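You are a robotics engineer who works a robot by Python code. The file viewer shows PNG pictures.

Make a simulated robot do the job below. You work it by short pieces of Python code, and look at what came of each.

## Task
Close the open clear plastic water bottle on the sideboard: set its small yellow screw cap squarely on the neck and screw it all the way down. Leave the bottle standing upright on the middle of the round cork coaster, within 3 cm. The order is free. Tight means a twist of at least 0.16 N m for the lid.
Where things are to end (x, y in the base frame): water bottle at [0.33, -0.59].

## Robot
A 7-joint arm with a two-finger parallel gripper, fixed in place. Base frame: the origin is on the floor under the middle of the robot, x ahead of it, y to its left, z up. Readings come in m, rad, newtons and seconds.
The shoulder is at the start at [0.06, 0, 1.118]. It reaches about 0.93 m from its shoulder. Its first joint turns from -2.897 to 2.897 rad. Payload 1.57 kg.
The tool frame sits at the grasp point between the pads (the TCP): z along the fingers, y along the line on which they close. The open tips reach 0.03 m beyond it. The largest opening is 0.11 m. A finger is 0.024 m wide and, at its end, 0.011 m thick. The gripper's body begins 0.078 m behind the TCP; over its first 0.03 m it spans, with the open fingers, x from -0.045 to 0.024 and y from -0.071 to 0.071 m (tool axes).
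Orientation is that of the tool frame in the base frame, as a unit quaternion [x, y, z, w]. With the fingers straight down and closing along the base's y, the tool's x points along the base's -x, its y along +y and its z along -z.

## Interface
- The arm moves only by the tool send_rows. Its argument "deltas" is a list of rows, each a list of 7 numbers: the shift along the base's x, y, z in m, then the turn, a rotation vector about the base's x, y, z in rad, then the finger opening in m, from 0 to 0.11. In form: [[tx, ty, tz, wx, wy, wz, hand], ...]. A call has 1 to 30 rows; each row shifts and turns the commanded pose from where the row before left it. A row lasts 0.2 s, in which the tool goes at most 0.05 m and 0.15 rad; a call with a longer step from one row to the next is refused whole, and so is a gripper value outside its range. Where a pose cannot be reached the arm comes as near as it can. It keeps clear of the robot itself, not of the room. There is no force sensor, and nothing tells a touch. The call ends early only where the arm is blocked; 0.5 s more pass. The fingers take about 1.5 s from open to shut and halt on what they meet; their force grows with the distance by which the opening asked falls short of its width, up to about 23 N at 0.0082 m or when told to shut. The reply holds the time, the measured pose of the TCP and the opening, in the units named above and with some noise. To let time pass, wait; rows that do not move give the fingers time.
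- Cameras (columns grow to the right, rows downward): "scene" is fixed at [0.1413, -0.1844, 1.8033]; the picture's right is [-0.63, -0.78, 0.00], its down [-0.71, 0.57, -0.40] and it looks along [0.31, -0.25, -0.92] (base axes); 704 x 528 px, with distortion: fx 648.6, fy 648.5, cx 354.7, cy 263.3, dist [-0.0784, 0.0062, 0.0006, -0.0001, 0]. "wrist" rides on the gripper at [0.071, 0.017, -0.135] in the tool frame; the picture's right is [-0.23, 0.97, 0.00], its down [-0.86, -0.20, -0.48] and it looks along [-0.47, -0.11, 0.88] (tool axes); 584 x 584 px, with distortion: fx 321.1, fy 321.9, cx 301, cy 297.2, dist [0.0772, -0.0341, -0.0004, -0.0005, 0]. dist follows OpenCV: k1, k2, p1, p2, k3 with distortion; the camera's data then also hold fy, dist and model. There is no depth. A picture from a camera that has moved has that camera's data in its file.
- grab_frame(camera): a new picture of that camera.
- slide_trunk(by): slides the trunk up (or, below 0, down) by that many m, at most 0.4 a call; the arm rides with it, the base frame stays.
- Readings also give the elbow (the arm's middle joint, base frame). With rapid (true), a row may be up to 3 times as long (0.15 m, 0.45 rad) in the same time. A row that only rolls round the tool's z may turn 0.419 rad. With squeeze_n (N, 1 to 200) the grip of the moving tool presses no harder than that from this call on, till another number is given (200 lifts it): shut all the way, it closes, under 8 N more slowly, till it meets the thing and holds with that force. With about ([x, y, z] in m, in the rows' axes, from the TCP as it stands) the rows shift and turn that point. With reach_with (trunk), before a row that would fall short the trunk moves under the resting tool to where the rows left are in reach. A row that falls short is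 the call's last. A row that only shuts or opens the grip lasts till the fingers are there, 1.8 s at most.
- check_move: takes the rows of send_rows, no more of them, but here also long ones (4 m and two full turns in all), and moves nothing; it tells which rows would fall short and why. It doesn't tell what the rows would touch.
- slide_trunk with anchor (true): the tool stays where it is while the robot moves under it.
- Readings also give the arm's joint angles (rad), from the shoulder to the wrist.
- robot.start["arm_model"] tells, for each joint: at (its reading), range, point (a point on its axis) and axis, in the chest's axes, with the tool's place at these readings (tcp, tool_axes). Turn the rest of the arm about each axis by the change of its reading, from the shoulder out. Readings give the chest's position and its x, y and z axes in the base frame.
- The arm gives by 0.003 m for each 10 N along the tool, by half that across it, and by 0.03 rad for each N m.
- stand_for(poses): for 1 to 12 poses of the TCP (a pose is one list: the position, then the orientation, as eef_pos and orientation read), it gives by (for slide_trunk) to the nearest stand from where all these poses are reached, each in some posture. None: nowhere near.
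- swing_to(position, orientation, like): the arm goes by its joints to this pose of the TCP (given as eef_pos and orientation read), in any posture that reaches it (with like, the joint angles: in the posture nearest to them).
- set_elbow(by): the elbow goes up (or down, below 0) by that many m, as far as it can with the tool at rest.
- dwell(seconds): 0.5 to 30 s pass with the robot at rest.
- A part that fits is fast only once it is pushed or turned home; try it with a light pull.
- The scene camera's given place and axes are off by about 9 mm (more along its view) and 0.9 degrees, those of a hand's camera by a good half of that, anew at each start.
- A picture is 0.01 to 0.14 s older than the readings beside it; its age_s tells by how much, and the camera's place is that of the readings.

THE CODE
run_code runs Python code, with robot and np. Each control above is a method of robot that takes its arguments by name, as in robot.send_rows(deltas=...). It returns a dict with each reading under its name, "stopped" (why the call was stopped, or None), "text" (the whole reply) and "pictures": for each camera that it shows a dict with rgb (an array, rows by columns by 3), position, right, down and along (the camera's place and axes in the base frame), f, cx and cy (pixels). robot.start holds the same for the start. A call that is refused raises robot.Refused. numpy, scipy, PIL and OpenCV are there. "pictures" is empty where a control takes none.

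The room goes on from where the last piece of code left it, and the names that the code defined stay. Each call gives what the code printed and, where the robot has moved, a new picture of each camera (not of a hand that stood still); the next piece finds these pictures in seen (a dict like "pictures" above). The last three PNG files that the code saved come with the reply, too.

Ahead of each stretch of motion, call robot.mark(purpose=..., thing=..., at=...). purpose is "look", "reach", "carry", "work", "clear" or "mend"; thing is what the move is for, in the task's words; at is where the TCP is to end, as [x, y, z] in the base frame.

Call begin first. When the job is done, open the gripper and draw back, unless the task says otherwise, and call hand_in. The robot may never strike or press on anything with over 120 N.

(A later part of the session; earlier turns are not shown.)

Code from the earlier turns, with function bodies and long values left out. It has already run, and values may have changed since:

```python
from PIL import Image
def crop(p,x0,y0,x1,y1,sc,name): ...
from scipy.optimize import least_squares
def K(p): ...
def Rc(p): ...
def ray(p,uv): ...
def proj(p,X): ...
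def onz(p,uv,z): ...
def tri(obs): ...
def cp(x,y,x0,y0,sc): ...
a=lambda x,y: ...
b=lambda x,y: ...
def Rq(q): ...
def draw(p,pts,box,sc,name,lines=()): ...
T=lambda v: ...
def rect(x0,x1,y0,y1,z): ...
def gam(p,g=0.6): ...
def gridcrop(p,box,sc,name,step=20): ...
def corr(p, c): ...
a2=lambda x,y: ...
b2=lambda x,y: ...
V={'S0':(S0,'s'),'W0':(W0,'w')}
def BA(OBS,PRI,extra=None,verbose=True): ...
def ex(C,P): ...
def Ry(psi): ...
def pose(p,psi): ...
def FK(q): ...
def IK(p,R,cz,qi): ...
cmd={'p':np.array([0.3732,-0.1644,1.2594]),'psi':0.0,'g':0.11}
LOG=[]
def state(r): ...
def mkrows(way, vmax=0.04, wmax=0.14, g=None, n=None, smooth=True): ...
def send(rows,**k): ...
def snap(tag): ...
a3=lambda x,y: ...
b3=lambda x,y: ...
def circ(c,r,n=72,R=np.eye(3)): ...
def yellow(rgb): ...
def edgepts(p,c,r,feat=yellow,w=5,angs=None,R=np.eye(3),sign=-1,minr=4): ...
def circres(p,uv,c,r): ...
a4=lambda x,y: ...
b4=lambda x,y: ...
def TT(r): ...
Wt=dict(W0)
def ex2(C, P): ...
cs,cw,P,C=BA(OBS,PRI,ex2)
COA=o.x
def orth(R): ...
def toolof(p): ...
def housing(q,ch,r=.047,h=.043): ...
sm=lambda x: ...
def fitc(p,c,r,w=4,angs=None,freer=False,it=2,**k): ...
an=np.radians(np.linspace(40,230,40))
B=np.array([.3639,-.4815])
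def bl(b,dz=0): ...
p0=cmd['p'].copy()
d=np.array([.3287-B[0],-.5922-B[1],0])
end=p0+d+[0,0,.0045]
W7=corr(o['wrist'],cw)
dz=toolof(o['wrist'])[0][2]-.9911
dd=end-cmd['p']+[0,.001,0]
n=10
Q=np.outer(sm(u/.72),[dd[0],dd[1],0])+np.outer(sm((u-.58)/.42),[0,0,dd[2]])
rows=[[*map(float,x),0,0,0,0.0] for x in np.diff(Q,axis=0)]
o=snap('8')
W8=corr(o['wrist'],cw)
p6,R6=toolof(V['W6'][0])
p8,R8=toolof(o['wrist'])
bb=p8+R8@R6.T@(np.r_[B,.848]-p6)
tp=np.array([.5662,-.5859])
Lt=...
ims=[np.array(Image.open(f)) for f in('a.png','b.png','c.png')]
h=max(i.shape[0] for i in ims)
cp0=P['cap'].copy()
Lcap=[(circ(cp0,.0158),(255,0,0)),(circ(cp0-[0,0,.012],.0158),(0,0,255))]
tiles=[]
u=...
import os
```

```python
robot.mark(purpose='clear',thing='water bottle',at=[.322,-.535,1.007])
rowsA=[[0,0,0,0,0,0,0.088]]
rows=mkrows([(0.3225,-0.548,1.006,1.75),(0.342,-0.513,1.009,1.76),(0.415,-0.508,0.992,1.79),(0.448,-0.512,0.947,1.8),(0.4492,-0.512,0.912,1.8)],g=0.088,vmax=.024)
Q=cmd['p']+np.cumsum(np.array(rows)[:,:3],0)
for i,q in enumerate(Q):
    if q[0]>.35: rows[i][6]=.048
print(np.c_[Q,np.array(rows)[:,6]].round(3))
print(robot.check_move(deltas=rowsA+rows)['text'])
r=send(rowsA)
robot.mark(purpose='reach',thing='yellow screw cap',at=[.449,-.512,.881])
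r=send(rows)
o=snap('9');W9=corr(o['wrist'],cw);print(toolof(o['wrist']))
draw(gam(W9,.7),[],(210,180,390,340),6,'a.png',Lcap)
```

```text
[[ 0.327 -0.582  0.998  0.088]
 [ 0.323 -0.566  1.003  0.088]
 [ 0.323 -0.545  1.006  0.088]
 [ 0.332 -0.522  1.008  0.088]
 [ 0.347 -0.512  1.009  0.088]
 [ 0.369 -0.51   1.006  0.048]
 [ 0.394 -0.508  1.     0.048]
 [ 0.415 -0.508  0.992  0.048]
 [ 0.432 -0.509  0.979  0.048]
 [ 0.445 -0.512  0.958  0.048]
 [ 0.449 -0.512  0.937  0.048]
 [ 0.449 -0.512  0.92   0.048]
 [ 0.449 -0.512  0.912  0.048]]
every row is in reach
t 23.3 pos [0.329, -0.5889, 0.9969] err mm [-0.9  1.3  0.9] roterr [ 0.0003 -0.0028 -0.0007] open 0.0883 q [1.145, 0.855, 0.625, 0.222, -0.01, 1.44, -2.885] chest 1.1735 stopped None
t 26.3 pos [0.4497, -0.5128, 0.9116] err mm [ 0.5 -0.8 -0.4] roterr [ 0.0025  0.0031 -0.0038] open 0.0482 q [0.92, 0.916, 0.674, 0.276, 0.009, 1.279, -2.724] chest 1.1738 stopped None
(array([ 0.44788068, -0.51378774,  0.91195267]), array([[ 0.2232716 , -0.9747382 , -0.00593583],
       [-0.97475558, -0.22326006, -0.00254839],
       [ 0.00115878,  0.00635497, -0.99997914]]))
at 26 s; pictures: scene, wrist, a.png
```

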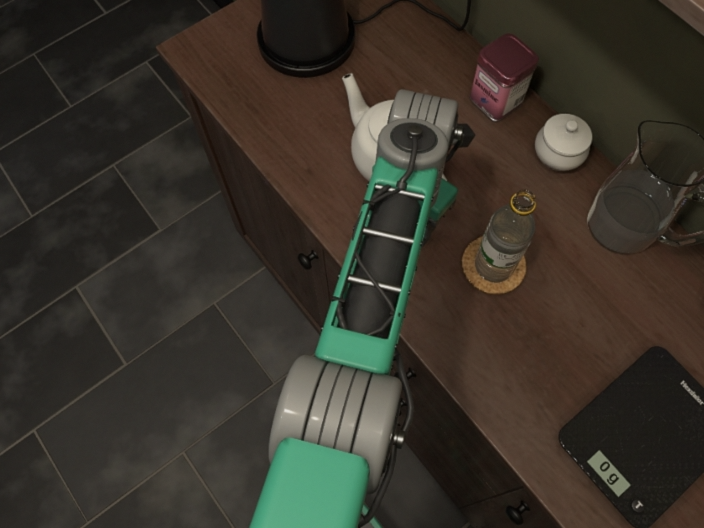

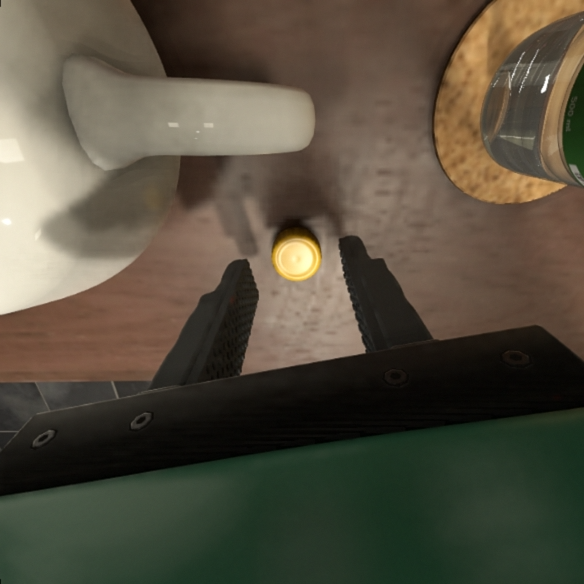

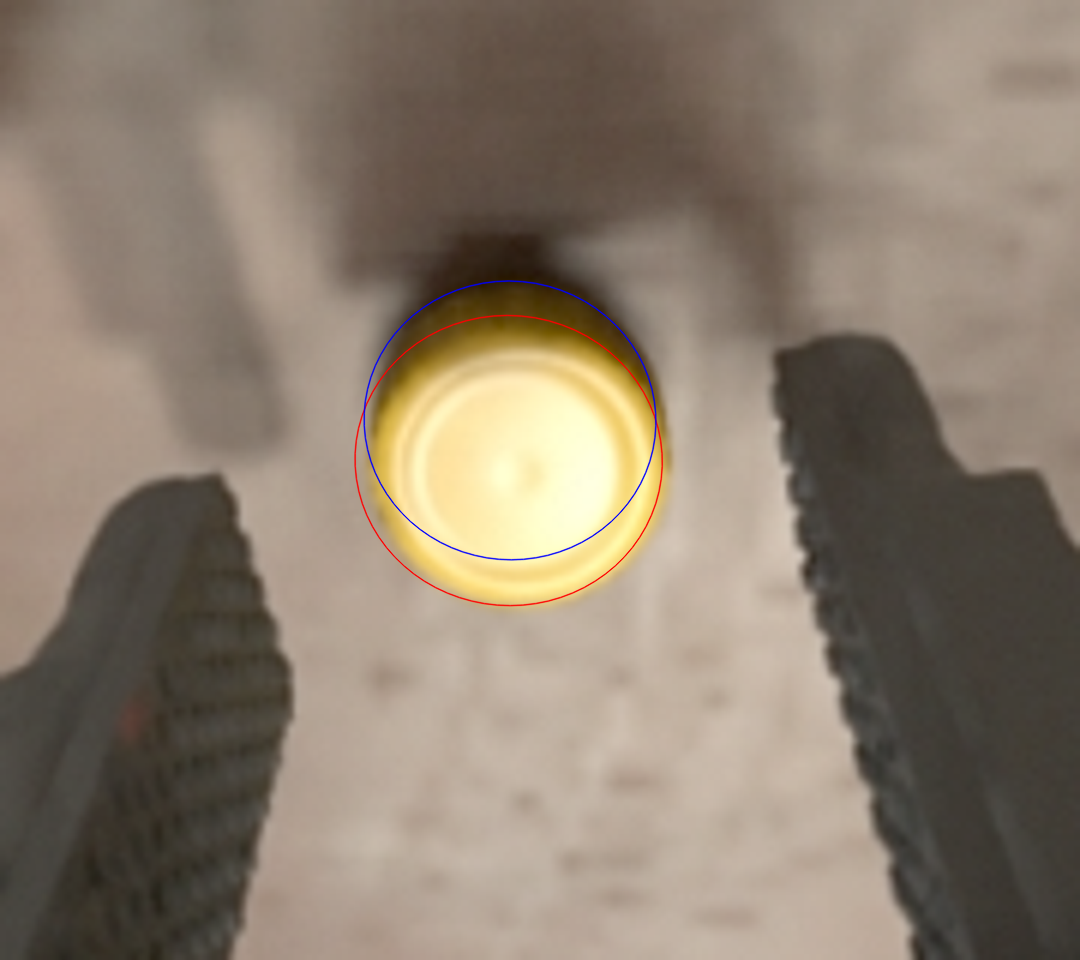

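```python
C['W9']=W9
S9=corr(V['S9'][0],cs)
print('ring now',fitc(S9,[.3276,-.5913,1.0542],.0165,angs=an,w=3),' (scene bias at old place',P['ring'][:2]-[.36712,-.48084],')')
# cap top centre (dimple) in all close views
t6=lambda v,x,y,hw=30:(lambda u:cp(x,y,u[0]-hw,u[1]-hw,540//(2*hw)))(proj(C[v],cp0-[0,0,.006])[0].round().astype(int))
ob=[(C['W2'],t6('W2',1340-1080,273)),(C['W4'],t6('W4',270,838-540)),(C['W5'],t6('W5',803-540,825-540)),(C['W6'],t6('W6',1334-1080,818-540)),(W9,cp(520,466,210,180,6)),(C['W0'],b(689,627)),(C['W1'],a3(221,523)),(C['S0'],a(154,246))]
X,e=tri(ob);print(X,np.round(e,4))
X2,e=tri(ob[:5]+ob[6:7]);print(X2,np.round(e,4))
p9,R9=toolof(V['W9'][0]);Xc=onz(W9,cp(520,466,210,180,6),X[2]);print(Xc,R9.T@(Xc-p9),Xc-p9)
```

```text
ring now (array([ 0.32617317, -0.59144927,  1.0542    ]), 0.0165, 40, 0.11064188102264672)  (scene bias at old place [ 0.00043815 -0.00066575] )
[ 0.4487679  -0.51244238  0.86109128] [0.0006 0.0011 0.0005 0.0005 0.0008 0.0004 0.0003 0.0007]
[ 0.44838836 -0.51276806  0.86226205] [0.0005 0.001  0.0006 0.0004 0.0005 0.0007]
[ 0.44800951 -0.51256677  0.86109128] [-0.00122032 -0.00072139  0.05085646] [ 0.00012883  0.00122098 -0.0508614 ]
at 26 s; pictures: none, as the robot has not moved
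```

```python
tgt=cmd['p']+[.0001,.001,0];tgt[2]=.881
r=send(mkrows([(*tgt,1.8)],g=.048,vmax=.015))
o=snap('10');W10=corr(o['wrist'],cw);C['W10']=W10;print(toolof(o['wrist']))
Wtc=corr(Wt,cw)
def toolview(p):
    q=dict(Wtc);q['rgb']=p['rgb'];return q
def capl(c,r=.0153,h=.0125): return [(circ(c,r),(255,0,0)),(circ(np.array(c)+[0,0,h],r),(0,0,255)),(circ(c,.0003),(255,0,0))]
draw(gam(toolview(W10),.7),[],(230,210,370,330),8,'a.png',capl([0,0,.020]))
```

```text
t 27.8 pos [0.4518, -0.5131, 0.8804] err mm [ 2.5 -2.1 -0.6] roterr [ 0.0025  0.0031 -0.0038] open 0.0482 q [0.918, 1.002, 0.644, 0.278, 0.005, 1.22, -2.719] chest 1.1815 stopped None
(array([ 0.44930138, -0.51404674,  0.87963581]), array([[ 0.22552071, -0.9742278 , -0.00453851],
       [-0.97423785, -0.22552299, -0.00001001],
       [-0.00101379,  0.00442384, -0.9999897 ]]))
at 28 s; pictures: scene, wrist, a.png
```

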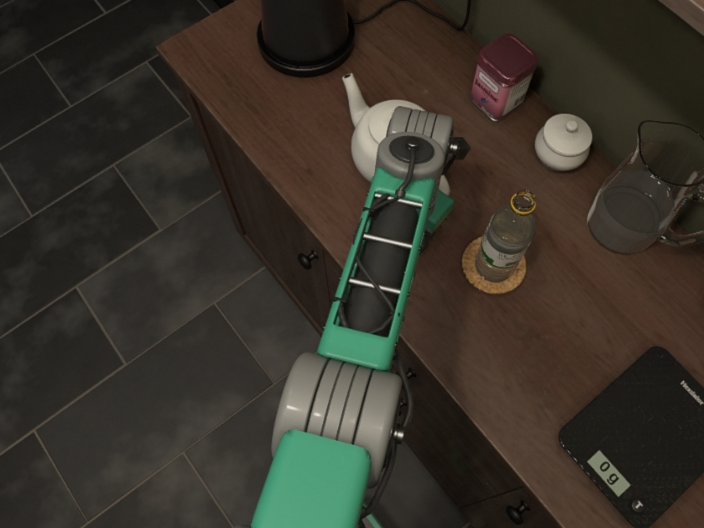

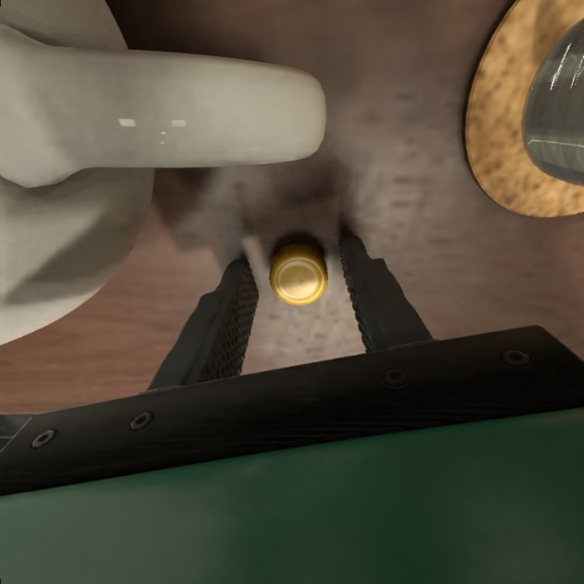

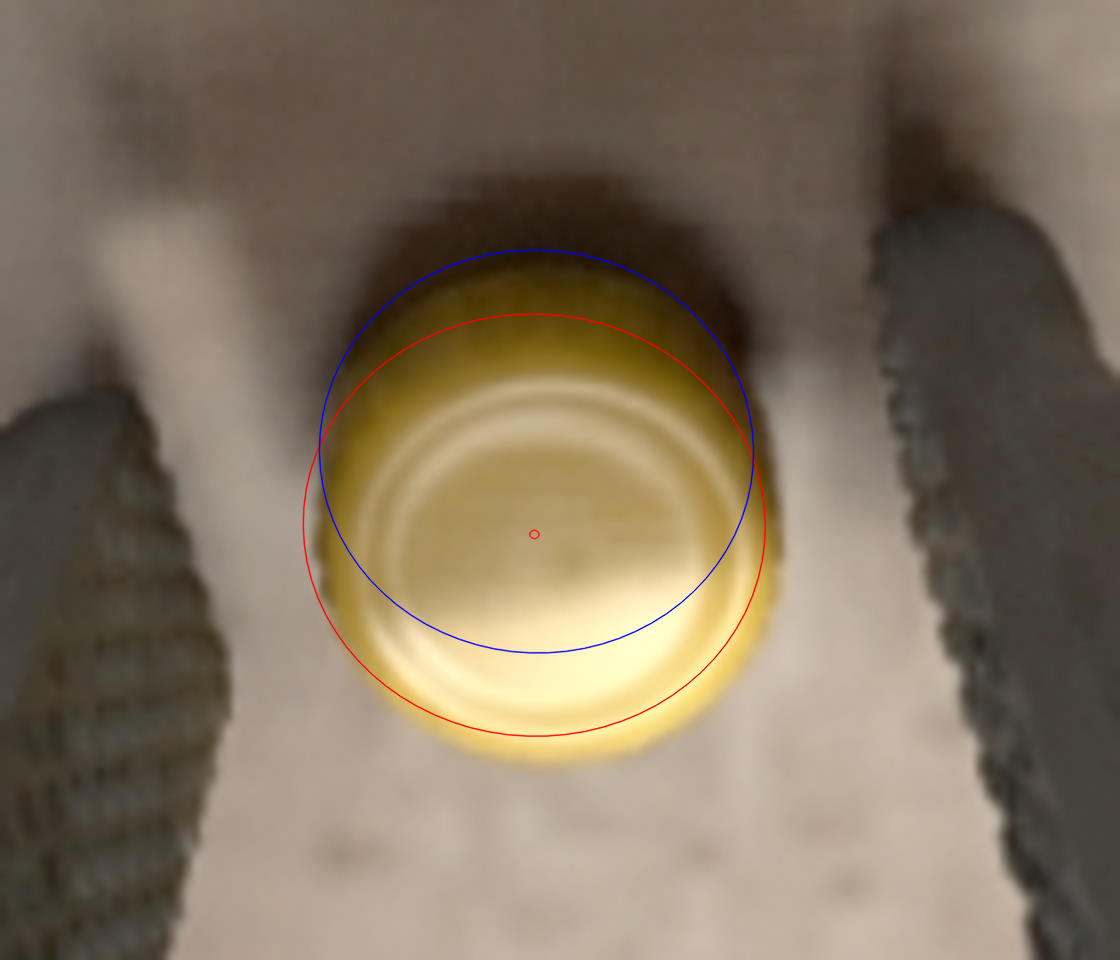

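```python
c_t=onz(Wtc,cp(551,562,230,210,8),.019);print(c_t)
sh=Ry(1.8)@np.array([c_t[0],c_t[1]*.5,0]);print(sh)
r=send([[float(sh[0]),float(sh[1]),0,0,0,0,.048],[0,0,0,0,0,0,0.0]])
o=snap('11');W11=corr(o['wrist'],cw);C['W11']=W11;print(toolof(o['wrist']))
draw(gam(toolview(W11),.7),[],(230,210,370,330),8,'a.png',capl([0,0,.019]))
```

```text
[-0.00178717  0.00075697  0.019     ]
[-0.00077464  0.00165444  0.        ]
t 29.0 pos [0.4488, -0.5103, 0.8814] err mm [ 0.3 -1.   0.4] roterr [ 0.0012  0.0016 -0.0038] open 0.0309 q [0.918, 0.981, 0.663, 0.286, 0.005, 1.213, -2.719] chest 1.1814 stopped None
(array([ 0.44728457, -0.5127185 ,  0.87934473]), array([[ 0.22318976, -0.97475204, -0.0066921 ],
       [-0.97477499, -0.2231861 , -0.00129714],
       [-0.0002292 ,  0.0068128 , -0.99997677]]))
at 29 s; pictures: scene, wrist, a.png
```

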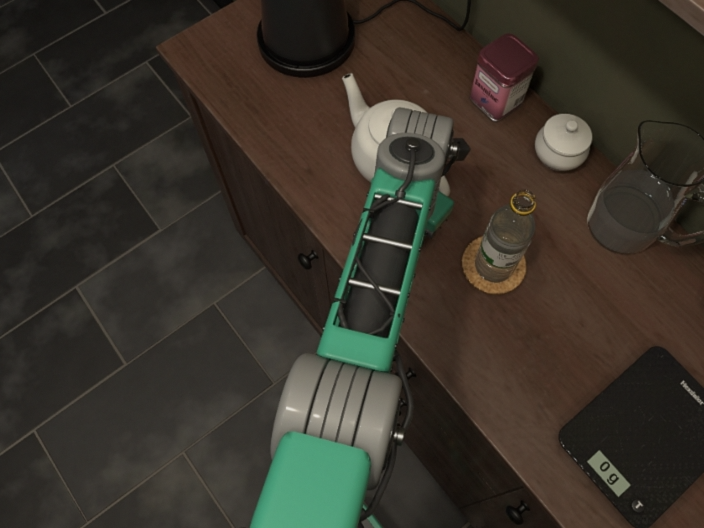

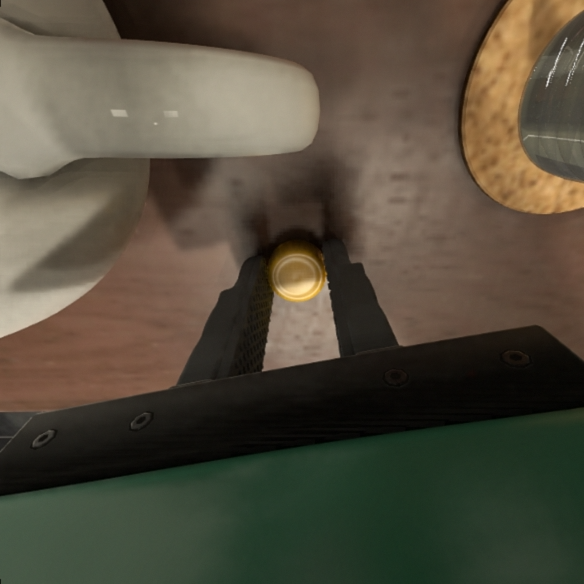

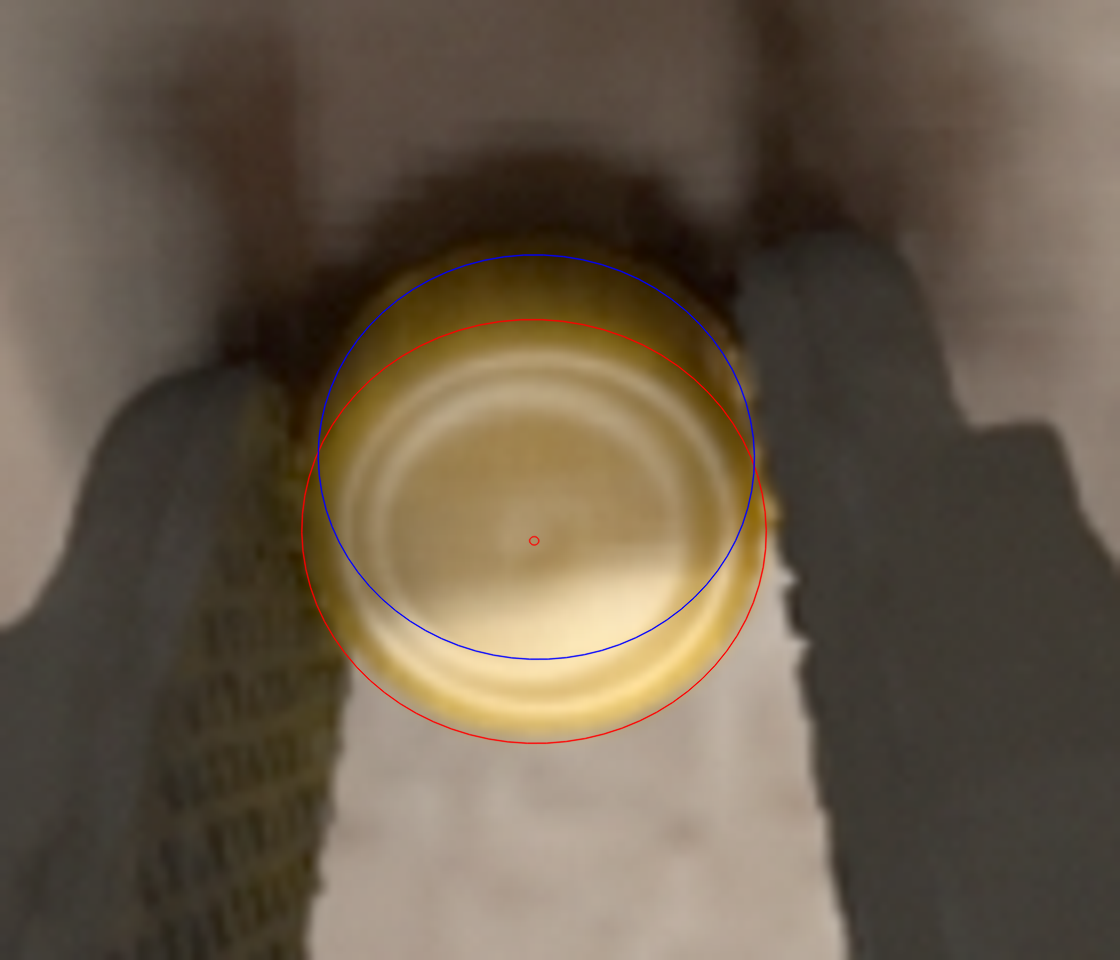

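```python
N=np.array([.3268,-.592])
robot.mark(purpose='carry',thing='yellow screw cap',at=[*N.tolist(),1.09])
x0,y0,_=cmd['p']
rows=mkrows([(x0,y0,.93,1.8),(x0-.008,y0-.002,1.02,1.79),(.405,-.53,1.102,1.78),(N[0]+.016,N[1]+.027,1.120,1.77)],g=0.0,vmax=.035)
Q=cmd['p']+np.cumsum(np.array(rows)[:,:3],0);print(np.c_[Q,np.linalg.norm(Q[:,:2]-N,axis=1)].round(3))
print(robot.check_move(deltas=rows+[[-.016,-.027,-.005,0,0,0,0]])['text'])
r=send(rows)
o=snap('12');W12=corr(o['wrist'],cw);C['W12']=W12;print(toolof(o['wrist']))
def nl(b,z=1.0542): return [(circ([*b,z],.0165),(255,0,0)),(circ([*b,z+.012],.013),(255,0,255))]
draw(gam(W12,.7),[],(230,160,390,320),6,'a.png',nl(N))
draw(gam(toolview(W12),.7),[],(230,210,370,330),8,'b.png',capl([0,0,.019]))
```

```text
[[ 0.449 -0.509  0.893  0.147]
 [ 0.449 -0.509  0.917  0.147]
 [ 0.448 -0.509  0.951  0.147]
 [ 0.445 -0.51   0.984  0.144]
 [ 0.441 -0.511  1.016  0.14 ]
 [ 0.433 -0.515  1.05   0.132]
 [ 0.42  -0.522  1.083  0.116]
 [ 0.403 -0.531  1.104  0.097]
 [ 0.378 -0.545  1.115  0.07 ]
 [ 0.355 -0.558  1.119  0.044]
 [ 0.343 -0.565  1.12   0.031]]
every row is in reach
t 31.7 pos [0.3432, -0.5659, 1.1195] err mm [ 0.4 -0.9 -0.5] roterr [0.0013 0.0015 0.0018] open 0.0309 q [1.112, 0.73, 0.457, 0.365, -0.037, 1.588, -2.847] chest 1.177 stopped None
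(array([ 0.34097849, -0.56604534,  1.11786625]), array([[ 0.20049467, -0.97968774, -0.00371831],
       [-0.97969374, -0.20048744, -0.00222931],
       [ 0.00143855,  0.00408977, -0.9999906 ]]))
at 32 s; pictures: scene, wrist, a.png, b.png
```

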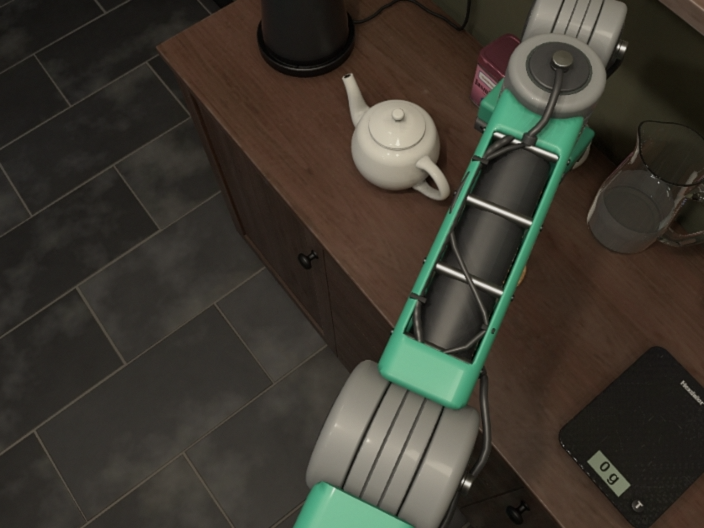

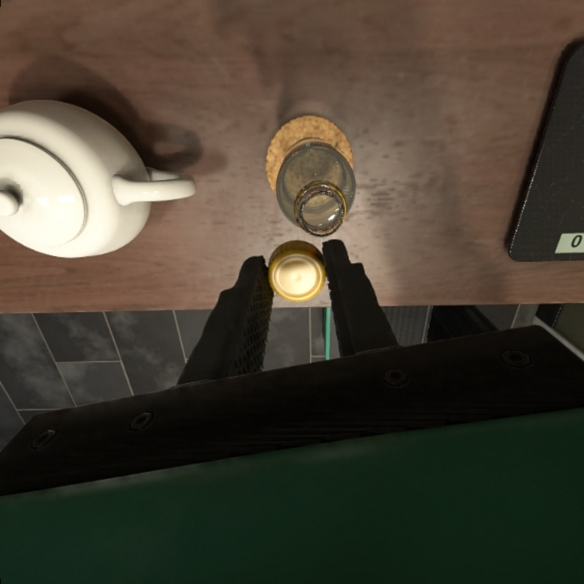

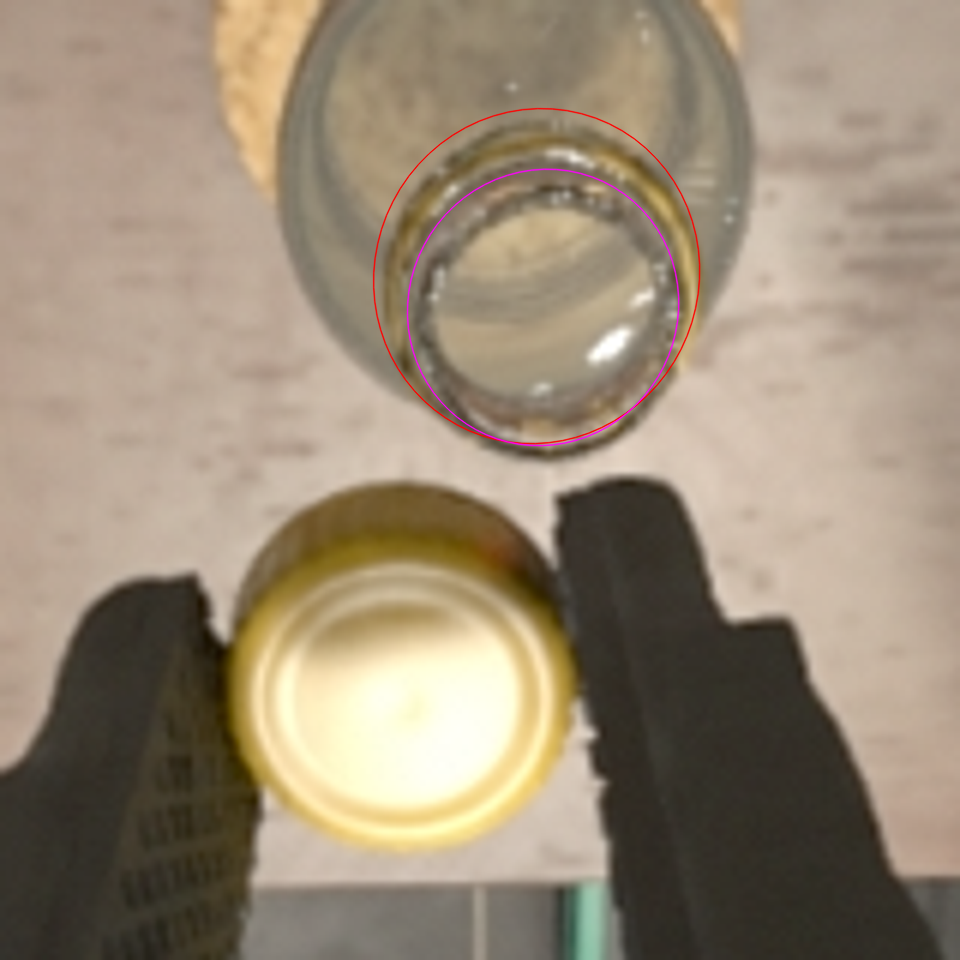

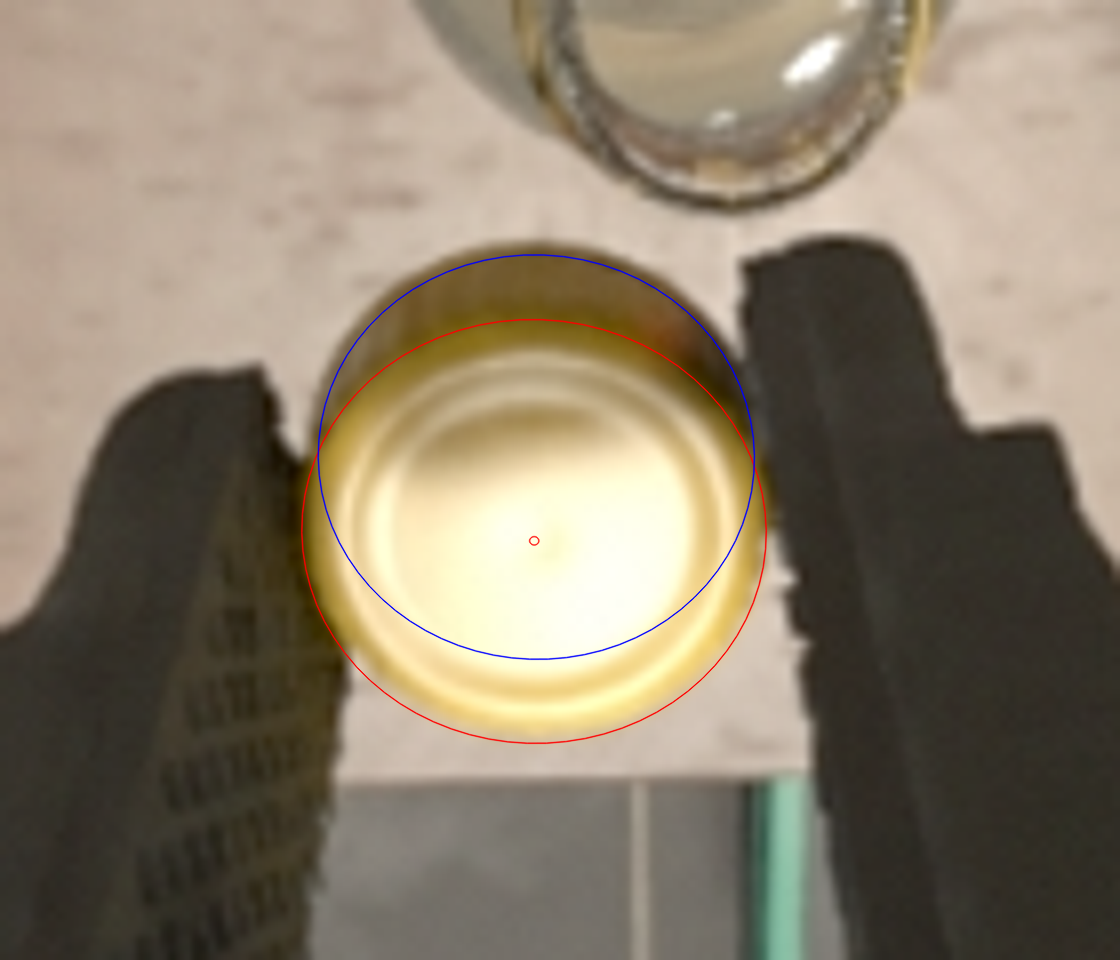

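```python
m12=onz(W12,cp(546,322,230,160,6),1.0662);p12,R12=toolof(V['W12'][0]);print(m12,m12-p12)
gray=lambda rgb:rgb.astype(float).mean(2)
draw(gam(W12,.9),[],(280,135,365,245),9,'b.png',[(circ([*m12[:2],1.0542],.0157),(255,0,0)),(circ(m12,.013),(255,0,255)),(circ(m12,.0108),(255,0,255)),(circ([*m12[:2],.990],.031),(0,255,0))])
tgt=cmd['p']+np.r_[(m12-p12)[:2]-(R12@[.0003,0,0])[:2],0];tgt[2]=1.108;print(tgt)
r=send(mkrows([(*tgt,1.77)],g=0.0,vmax=.012))
o=snap('13');W13=corr(o['wrist'],cw);C['W13']=W13;p13,R13=toolof(o['wrist']);print(p13,R13)
draw(gam(W13,.7),[],(230,170,370,320),7,'a.png',[(circ([*m12[:2],1.0542],.0157),(255,0,0)),(circ(m12,.013),(255,0,255)),(circ([*m12[:2],.990],.031),(0,255,0))])
```

```text
[ 0.32644212 -0.59105058  1.0662    ] [-0.01453637 -0.02500524 -0.05166625]
[ 0.32820348 -0.58971133  1.108     ]
t 33.1 pos [0.3267, -0.5912, 1.1073] err mm [-1.5 -1.5 -0.7] roterr [0.0013 0.0015 0.0018] open 0.0309 q [1.145, 0.88, 0.332, 0.316, -0.002, 1.614, -2.915] chest 1.177 stopped None
[ 0.32746511 -0.59164062  1.1072254 ] [[ 0.19811635 -0.98017827 -0.00068507]
 [-0.98017768 -0.19811523 -0.00143741]
 [ 0.00127319  0.00095627 -0.99999873]]
at 33 s; pictures: scene, wrist, b.png, a.png
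```

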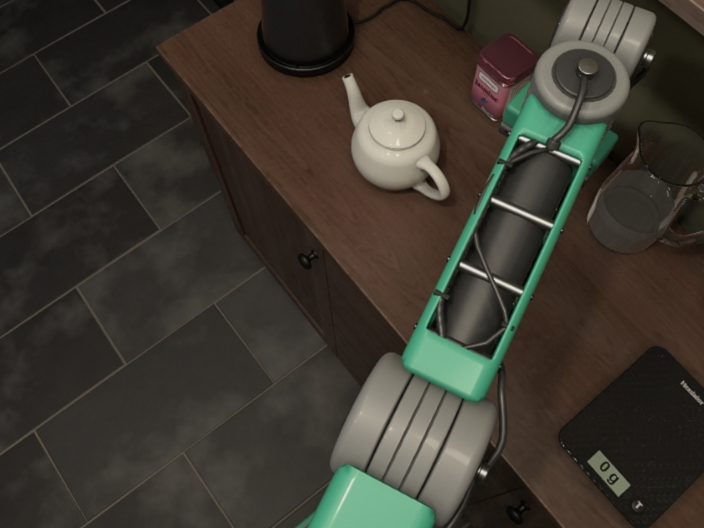

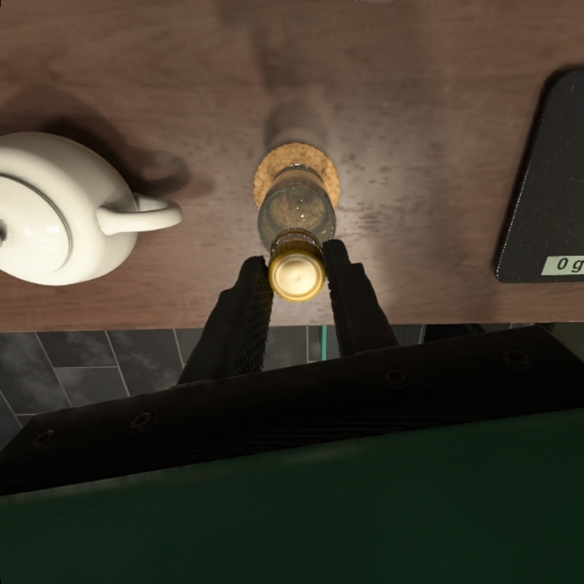

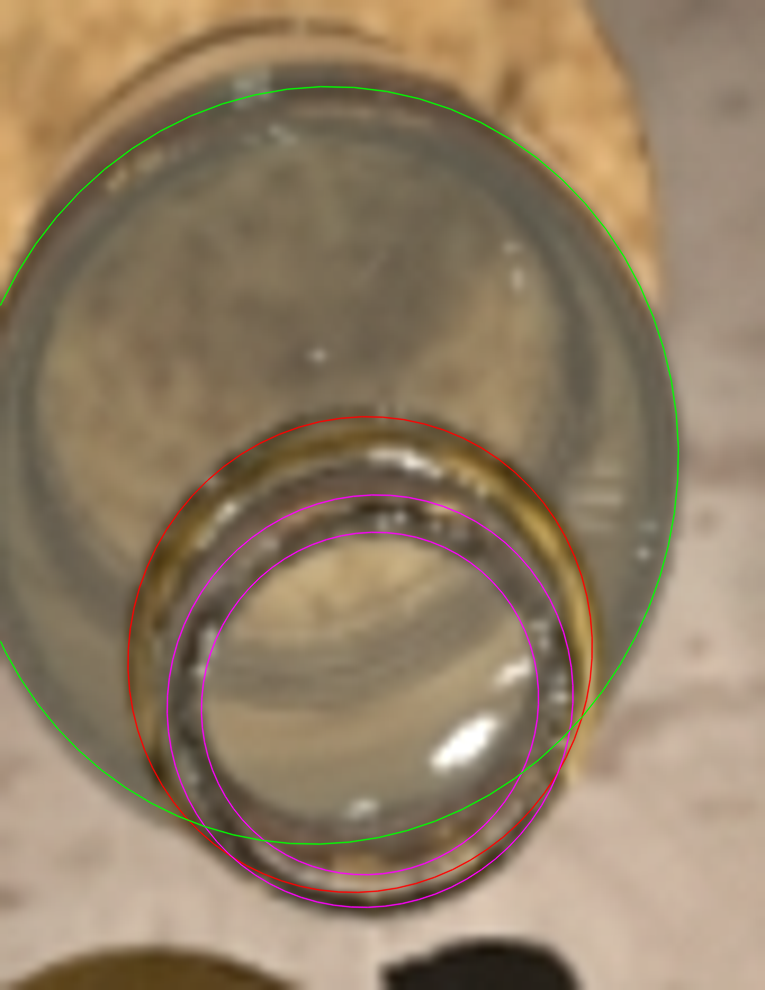

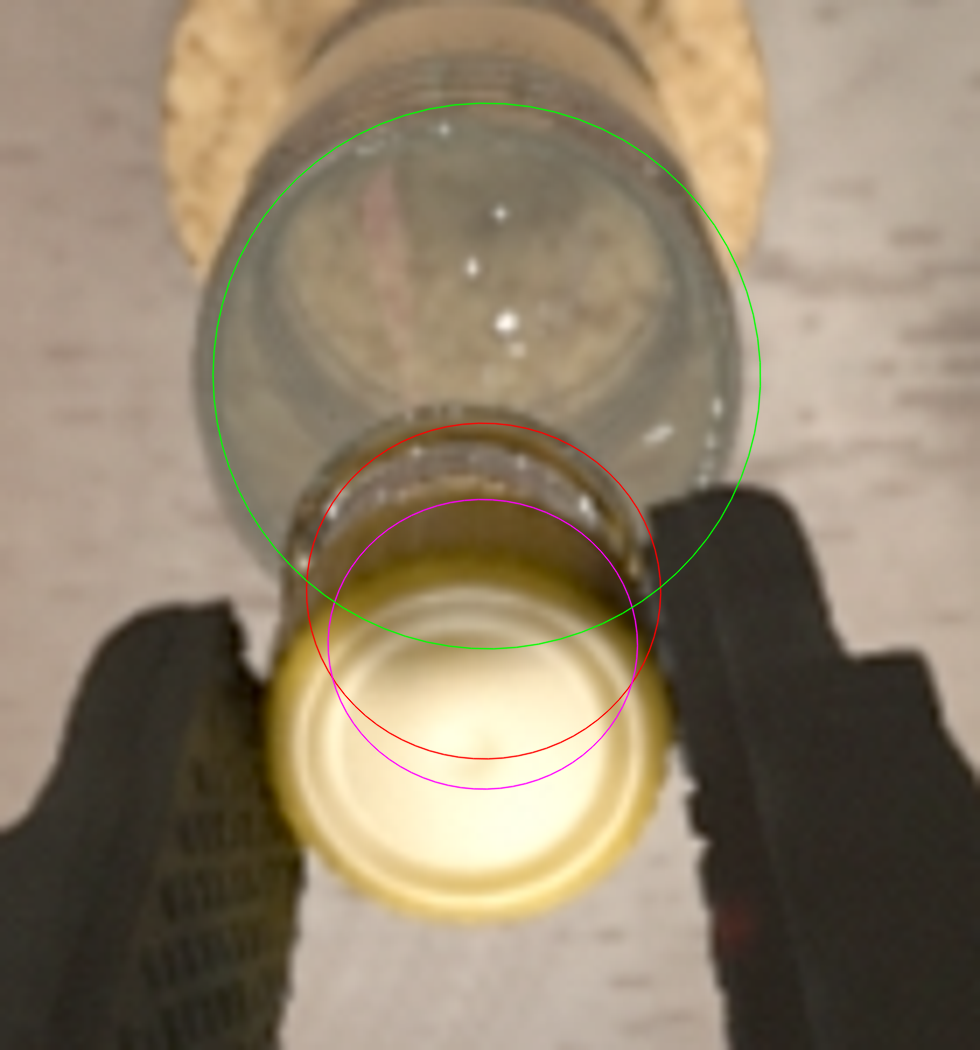

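```python
tv=toolview(W13)
# body outline (dark against the wood) left and right, flange's dark outer edge on top
eb=np.vstack([edgepts(tv,[.0005,0,.1175],.031,feat=gray,w=3,angs=np.radians(np.r_[np.linspace(-125,-75,14),np.linspace(75,105,10)]),sign=1)])
ob_=least_squares(lambda x:circres(tv,eb,np.r_[x[:2],.1175],x[2]),[0,0,.031],loss='cauchy',f_scale=.4,x_scale=.001);print('body',ob_.x,len(eb))
ef=edgepts(tv,[.0005,0,.0533],.0158,feat=gray,w=2.2,angs=np.radians(np.linspace(-70,50,30)),sign=1,minr=2)
of_=least_squares(lambda x:circres(tv,ef,np.r_[x[:2],.0533],.016),[0,0],loss='cauchy',f_scale=.4,x_scale=.001);print('flange',of_.x,len(ef),np.median(abs(of_.fun)))
# same edge in W12, against the mouth found there
ef2=edgepts(W12,[*m12[:2],1.0542],.0158,feat=gray,w=2.2,angs=np.radians(np.linspace(-140,10,30)),sign=1,minr=2)
print('W12 flange',np.median(circres(W12,ef2,np.r_[m12[:2],1.0542],.016)),least_squares(lambda x:circres(W12,ef2,np.r_[x[:2],1.0542],.016),m12[:2],loss='cauchy',f_scale=.4,x_scale=.001).x-m12[:2])
c=of_.x
draw(gam(tv,.7),[],(240,185,355,310),9,'a.png',[(circ([*c,.0533],.016),(255,0,0)),(circ([*ob_.x[:2],.1175],ob_.x[2]),(0,255,0)),(circ([.0003,0,.0335],.0153),(0,0,255)),(circ([.0003,0,.019],.0153),(0,0,255))])
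```

```text
body [-0.00041742 -0.00130602  0.03133162] 20
flange [ 0.00083235 -0.00066705] 28 0.09313880744594716
W12 flange 0.12176908326798082 [ 0.00000436 -0.0001236 ]
at 33 s; pictures: a.png
```

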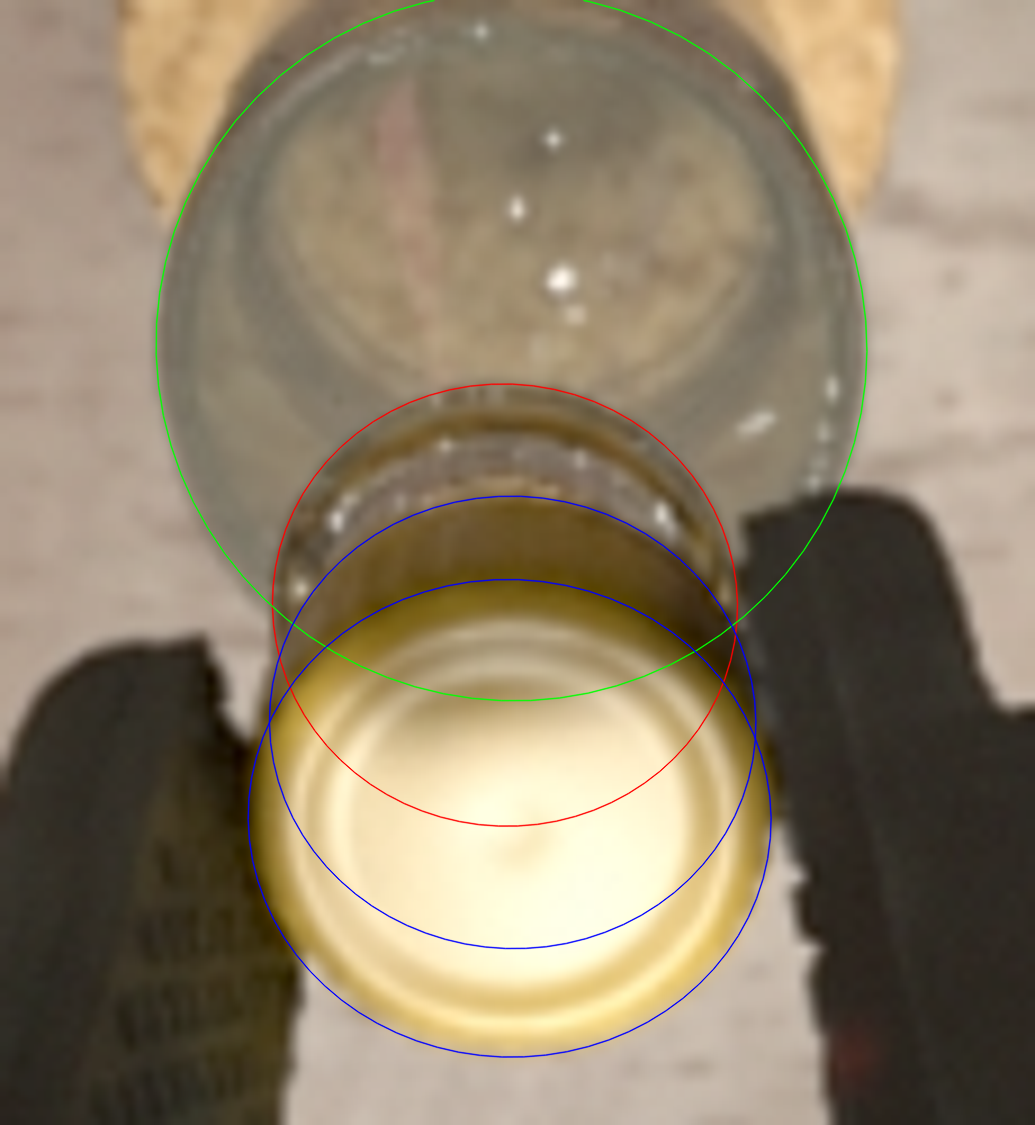

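```python
def fkp(r):
    f,Rf,_=FK(np.array(r['joint angles']));return f+r['chest position']
print('fk before',fkp(LOG[-1]).round(4),cmd['p'])
r=send([[.0008,-.0004,-.003,0,0,0,0],[0,0,-.005,0,0,0,0],[0,0,-.004,0,0,0,0],[0,0,-.002,0,0,0,0]])
print('fk',fkp(r).round(4),cmd['p'])
o=snap('14');W14=corr(o['wrist'],cw);C['W14']=W14;p14,R14=toolof(o['wrist']);print(p14)
def showtool(p,zt,name='a.png'):
    draw(gam(toolview(p),.7),[],(240,170,355,310),8,name,[(circ([0,0,zt-1.0542],.016),(255,0,0)),(circ([0,0,zt-.990],.0313),(0,255,0)),(circ([.0003,0,.019],.0153),(0,0,255))])
showtool(W14,cmd['p'][2]-.0005)
```

```text
fk before [ 0.3276 -0.5902  1.1067] [ 0.32820348 -0.58971133  1.108     ]
t 34.2 pos [0.3283, -0.5904, 1.0998] err mm [-0.7 -0.3  5.8] roterr [-0.0028 -0.0003  0.0006] open 0.0309 q [1.145, 0.876, 0.346, 0.325, -0.005, 1.592, -2.911] chest 1.1777 stopped None
fk [ 0.3273 -0.5912  1.0993] [ 0.32900348 -0.59011133  1.094     ]
[ 0.32741492 -0.59282574  1.09937218]
at 34 s; pictures: scene, wrist, a.png
```

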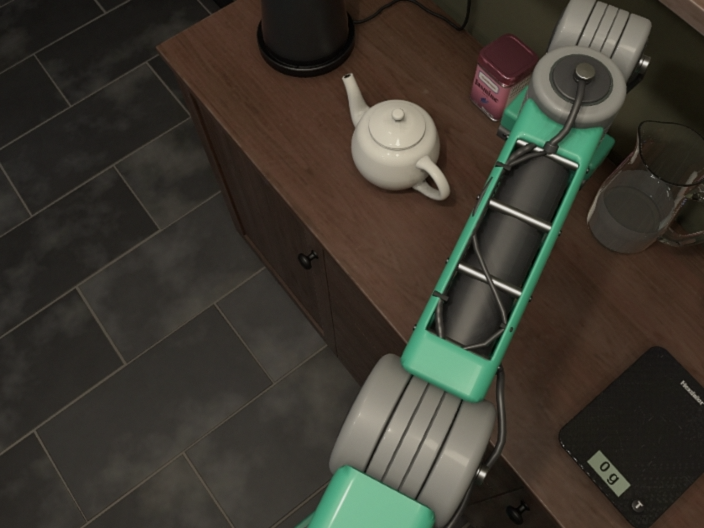

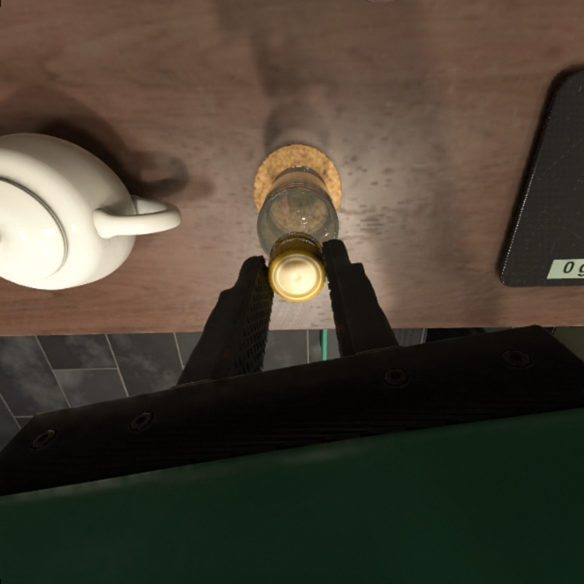

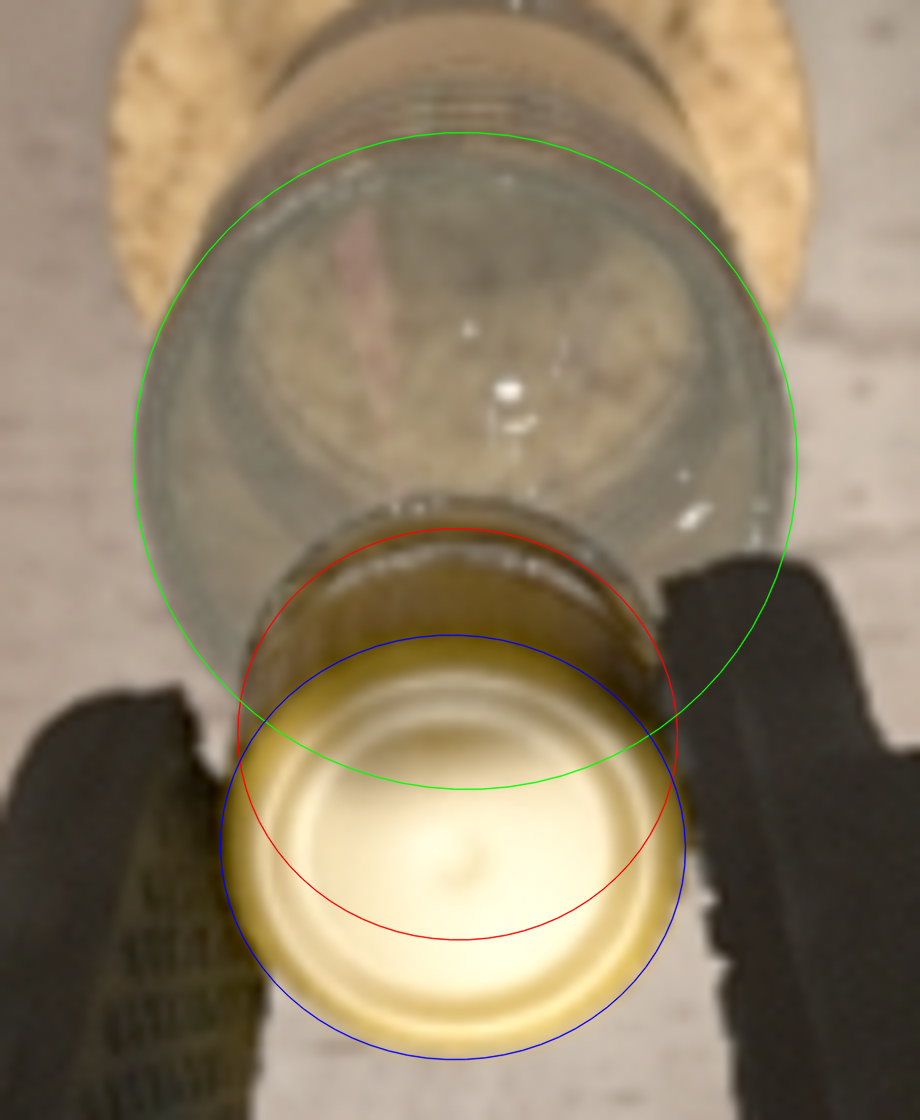

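```python
def flange(p,zt,c0=(.0005,0),zf=1.0542,rf=.016):
    tv=toolview(p);z=zt-zf
    ef=edgepts(tv,[*c0,z],.0158,feat=gray,w=2.2,angs=np.radians(np.linspace(-70,50,30)),sign=1,minr=2)
    o=least_squares(lambda x:circres(tv,ef,np.r_[x[:2],z],rf),[0,0],loss='cauchy',f_scale=.4,x_scale=.001);return o.x,len(ef),np.median(abs(o.fun))
print(flange(W14,1.0995),flange(W13,1.1072))
# cap's lower rim against the wood in W12
tv=toolview(W12)
e1=edgepts(tv,[.0003,0,.0335],.0153,feat=gray,w=2.5,angs=np.radians(np.linspace(-85,45,30)),sign=1)
e2=edgepts(tv,[.0003,0,.020],.0153,feat=yellow,w=2.5,angs=np.radians(np.linspace(115,215,30)))
for z in[.032,.0335,.035]:
    print(z,least_squares(lambda x:circres(tv,e1,np.r_[x[:2],z],x[2]),[0,0,.0153],x_scale=.001).x)
for z in[.019,.020,.021]:
    print(z,least_squares(lambda x:circres(tv,e2,np.r_[x[:2],z],x[2]),[0,0,.0153],x_scale=.001).x)
tiles=[]
for v in ['W12','W13','W14']:
    tiles.append(np.array(Image.fromarray(gam(C[v],.6)['rgb']).crop((260,215,335,305)).resize((600,720),Image.BICUBIC)))
Image.fromarray(np.hstack(tiles)).save('a.png')
bx=(505,183,543,222)
draw(gam(S9,.6),[],bx,20,'b.png',[(circ([.3265,-.5918,1.0542],.016),(255,0,0)),(circ([.3265,-.5918,1.0662],.013),(255,0,255))])
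draw(gam(C['W0'],.8),[],(0,235,45,282),18,'c.png',[(circ(P['ring'],.016),(255,0,0)),(circ(P['ring']+[0,0,.012],.013),(255,0,255))])
```

```text
(array([ 0.00068052, -0.0000818 ]), 27, 0.1209068046285475) (array([ 0.00090106, -0.00062877]), 28, 0.10293620099624592)
0.032 [-0.00001926 -0.00003532  0.01606719]
0.0335 [-0.00063991 -0.00019941  0.01621137]
0.035 [-0.00126056 -0.00036351  0.01635556]
0.019 [-0.00000206  0.00016879  0.01478369]
0.02 [-0.00045061  0.00005149  0.01487959]
0.021 [-0.00089916 -0.00006581  0.01497549]
at 34 s; pictures: a.png, b.png, c.png
```

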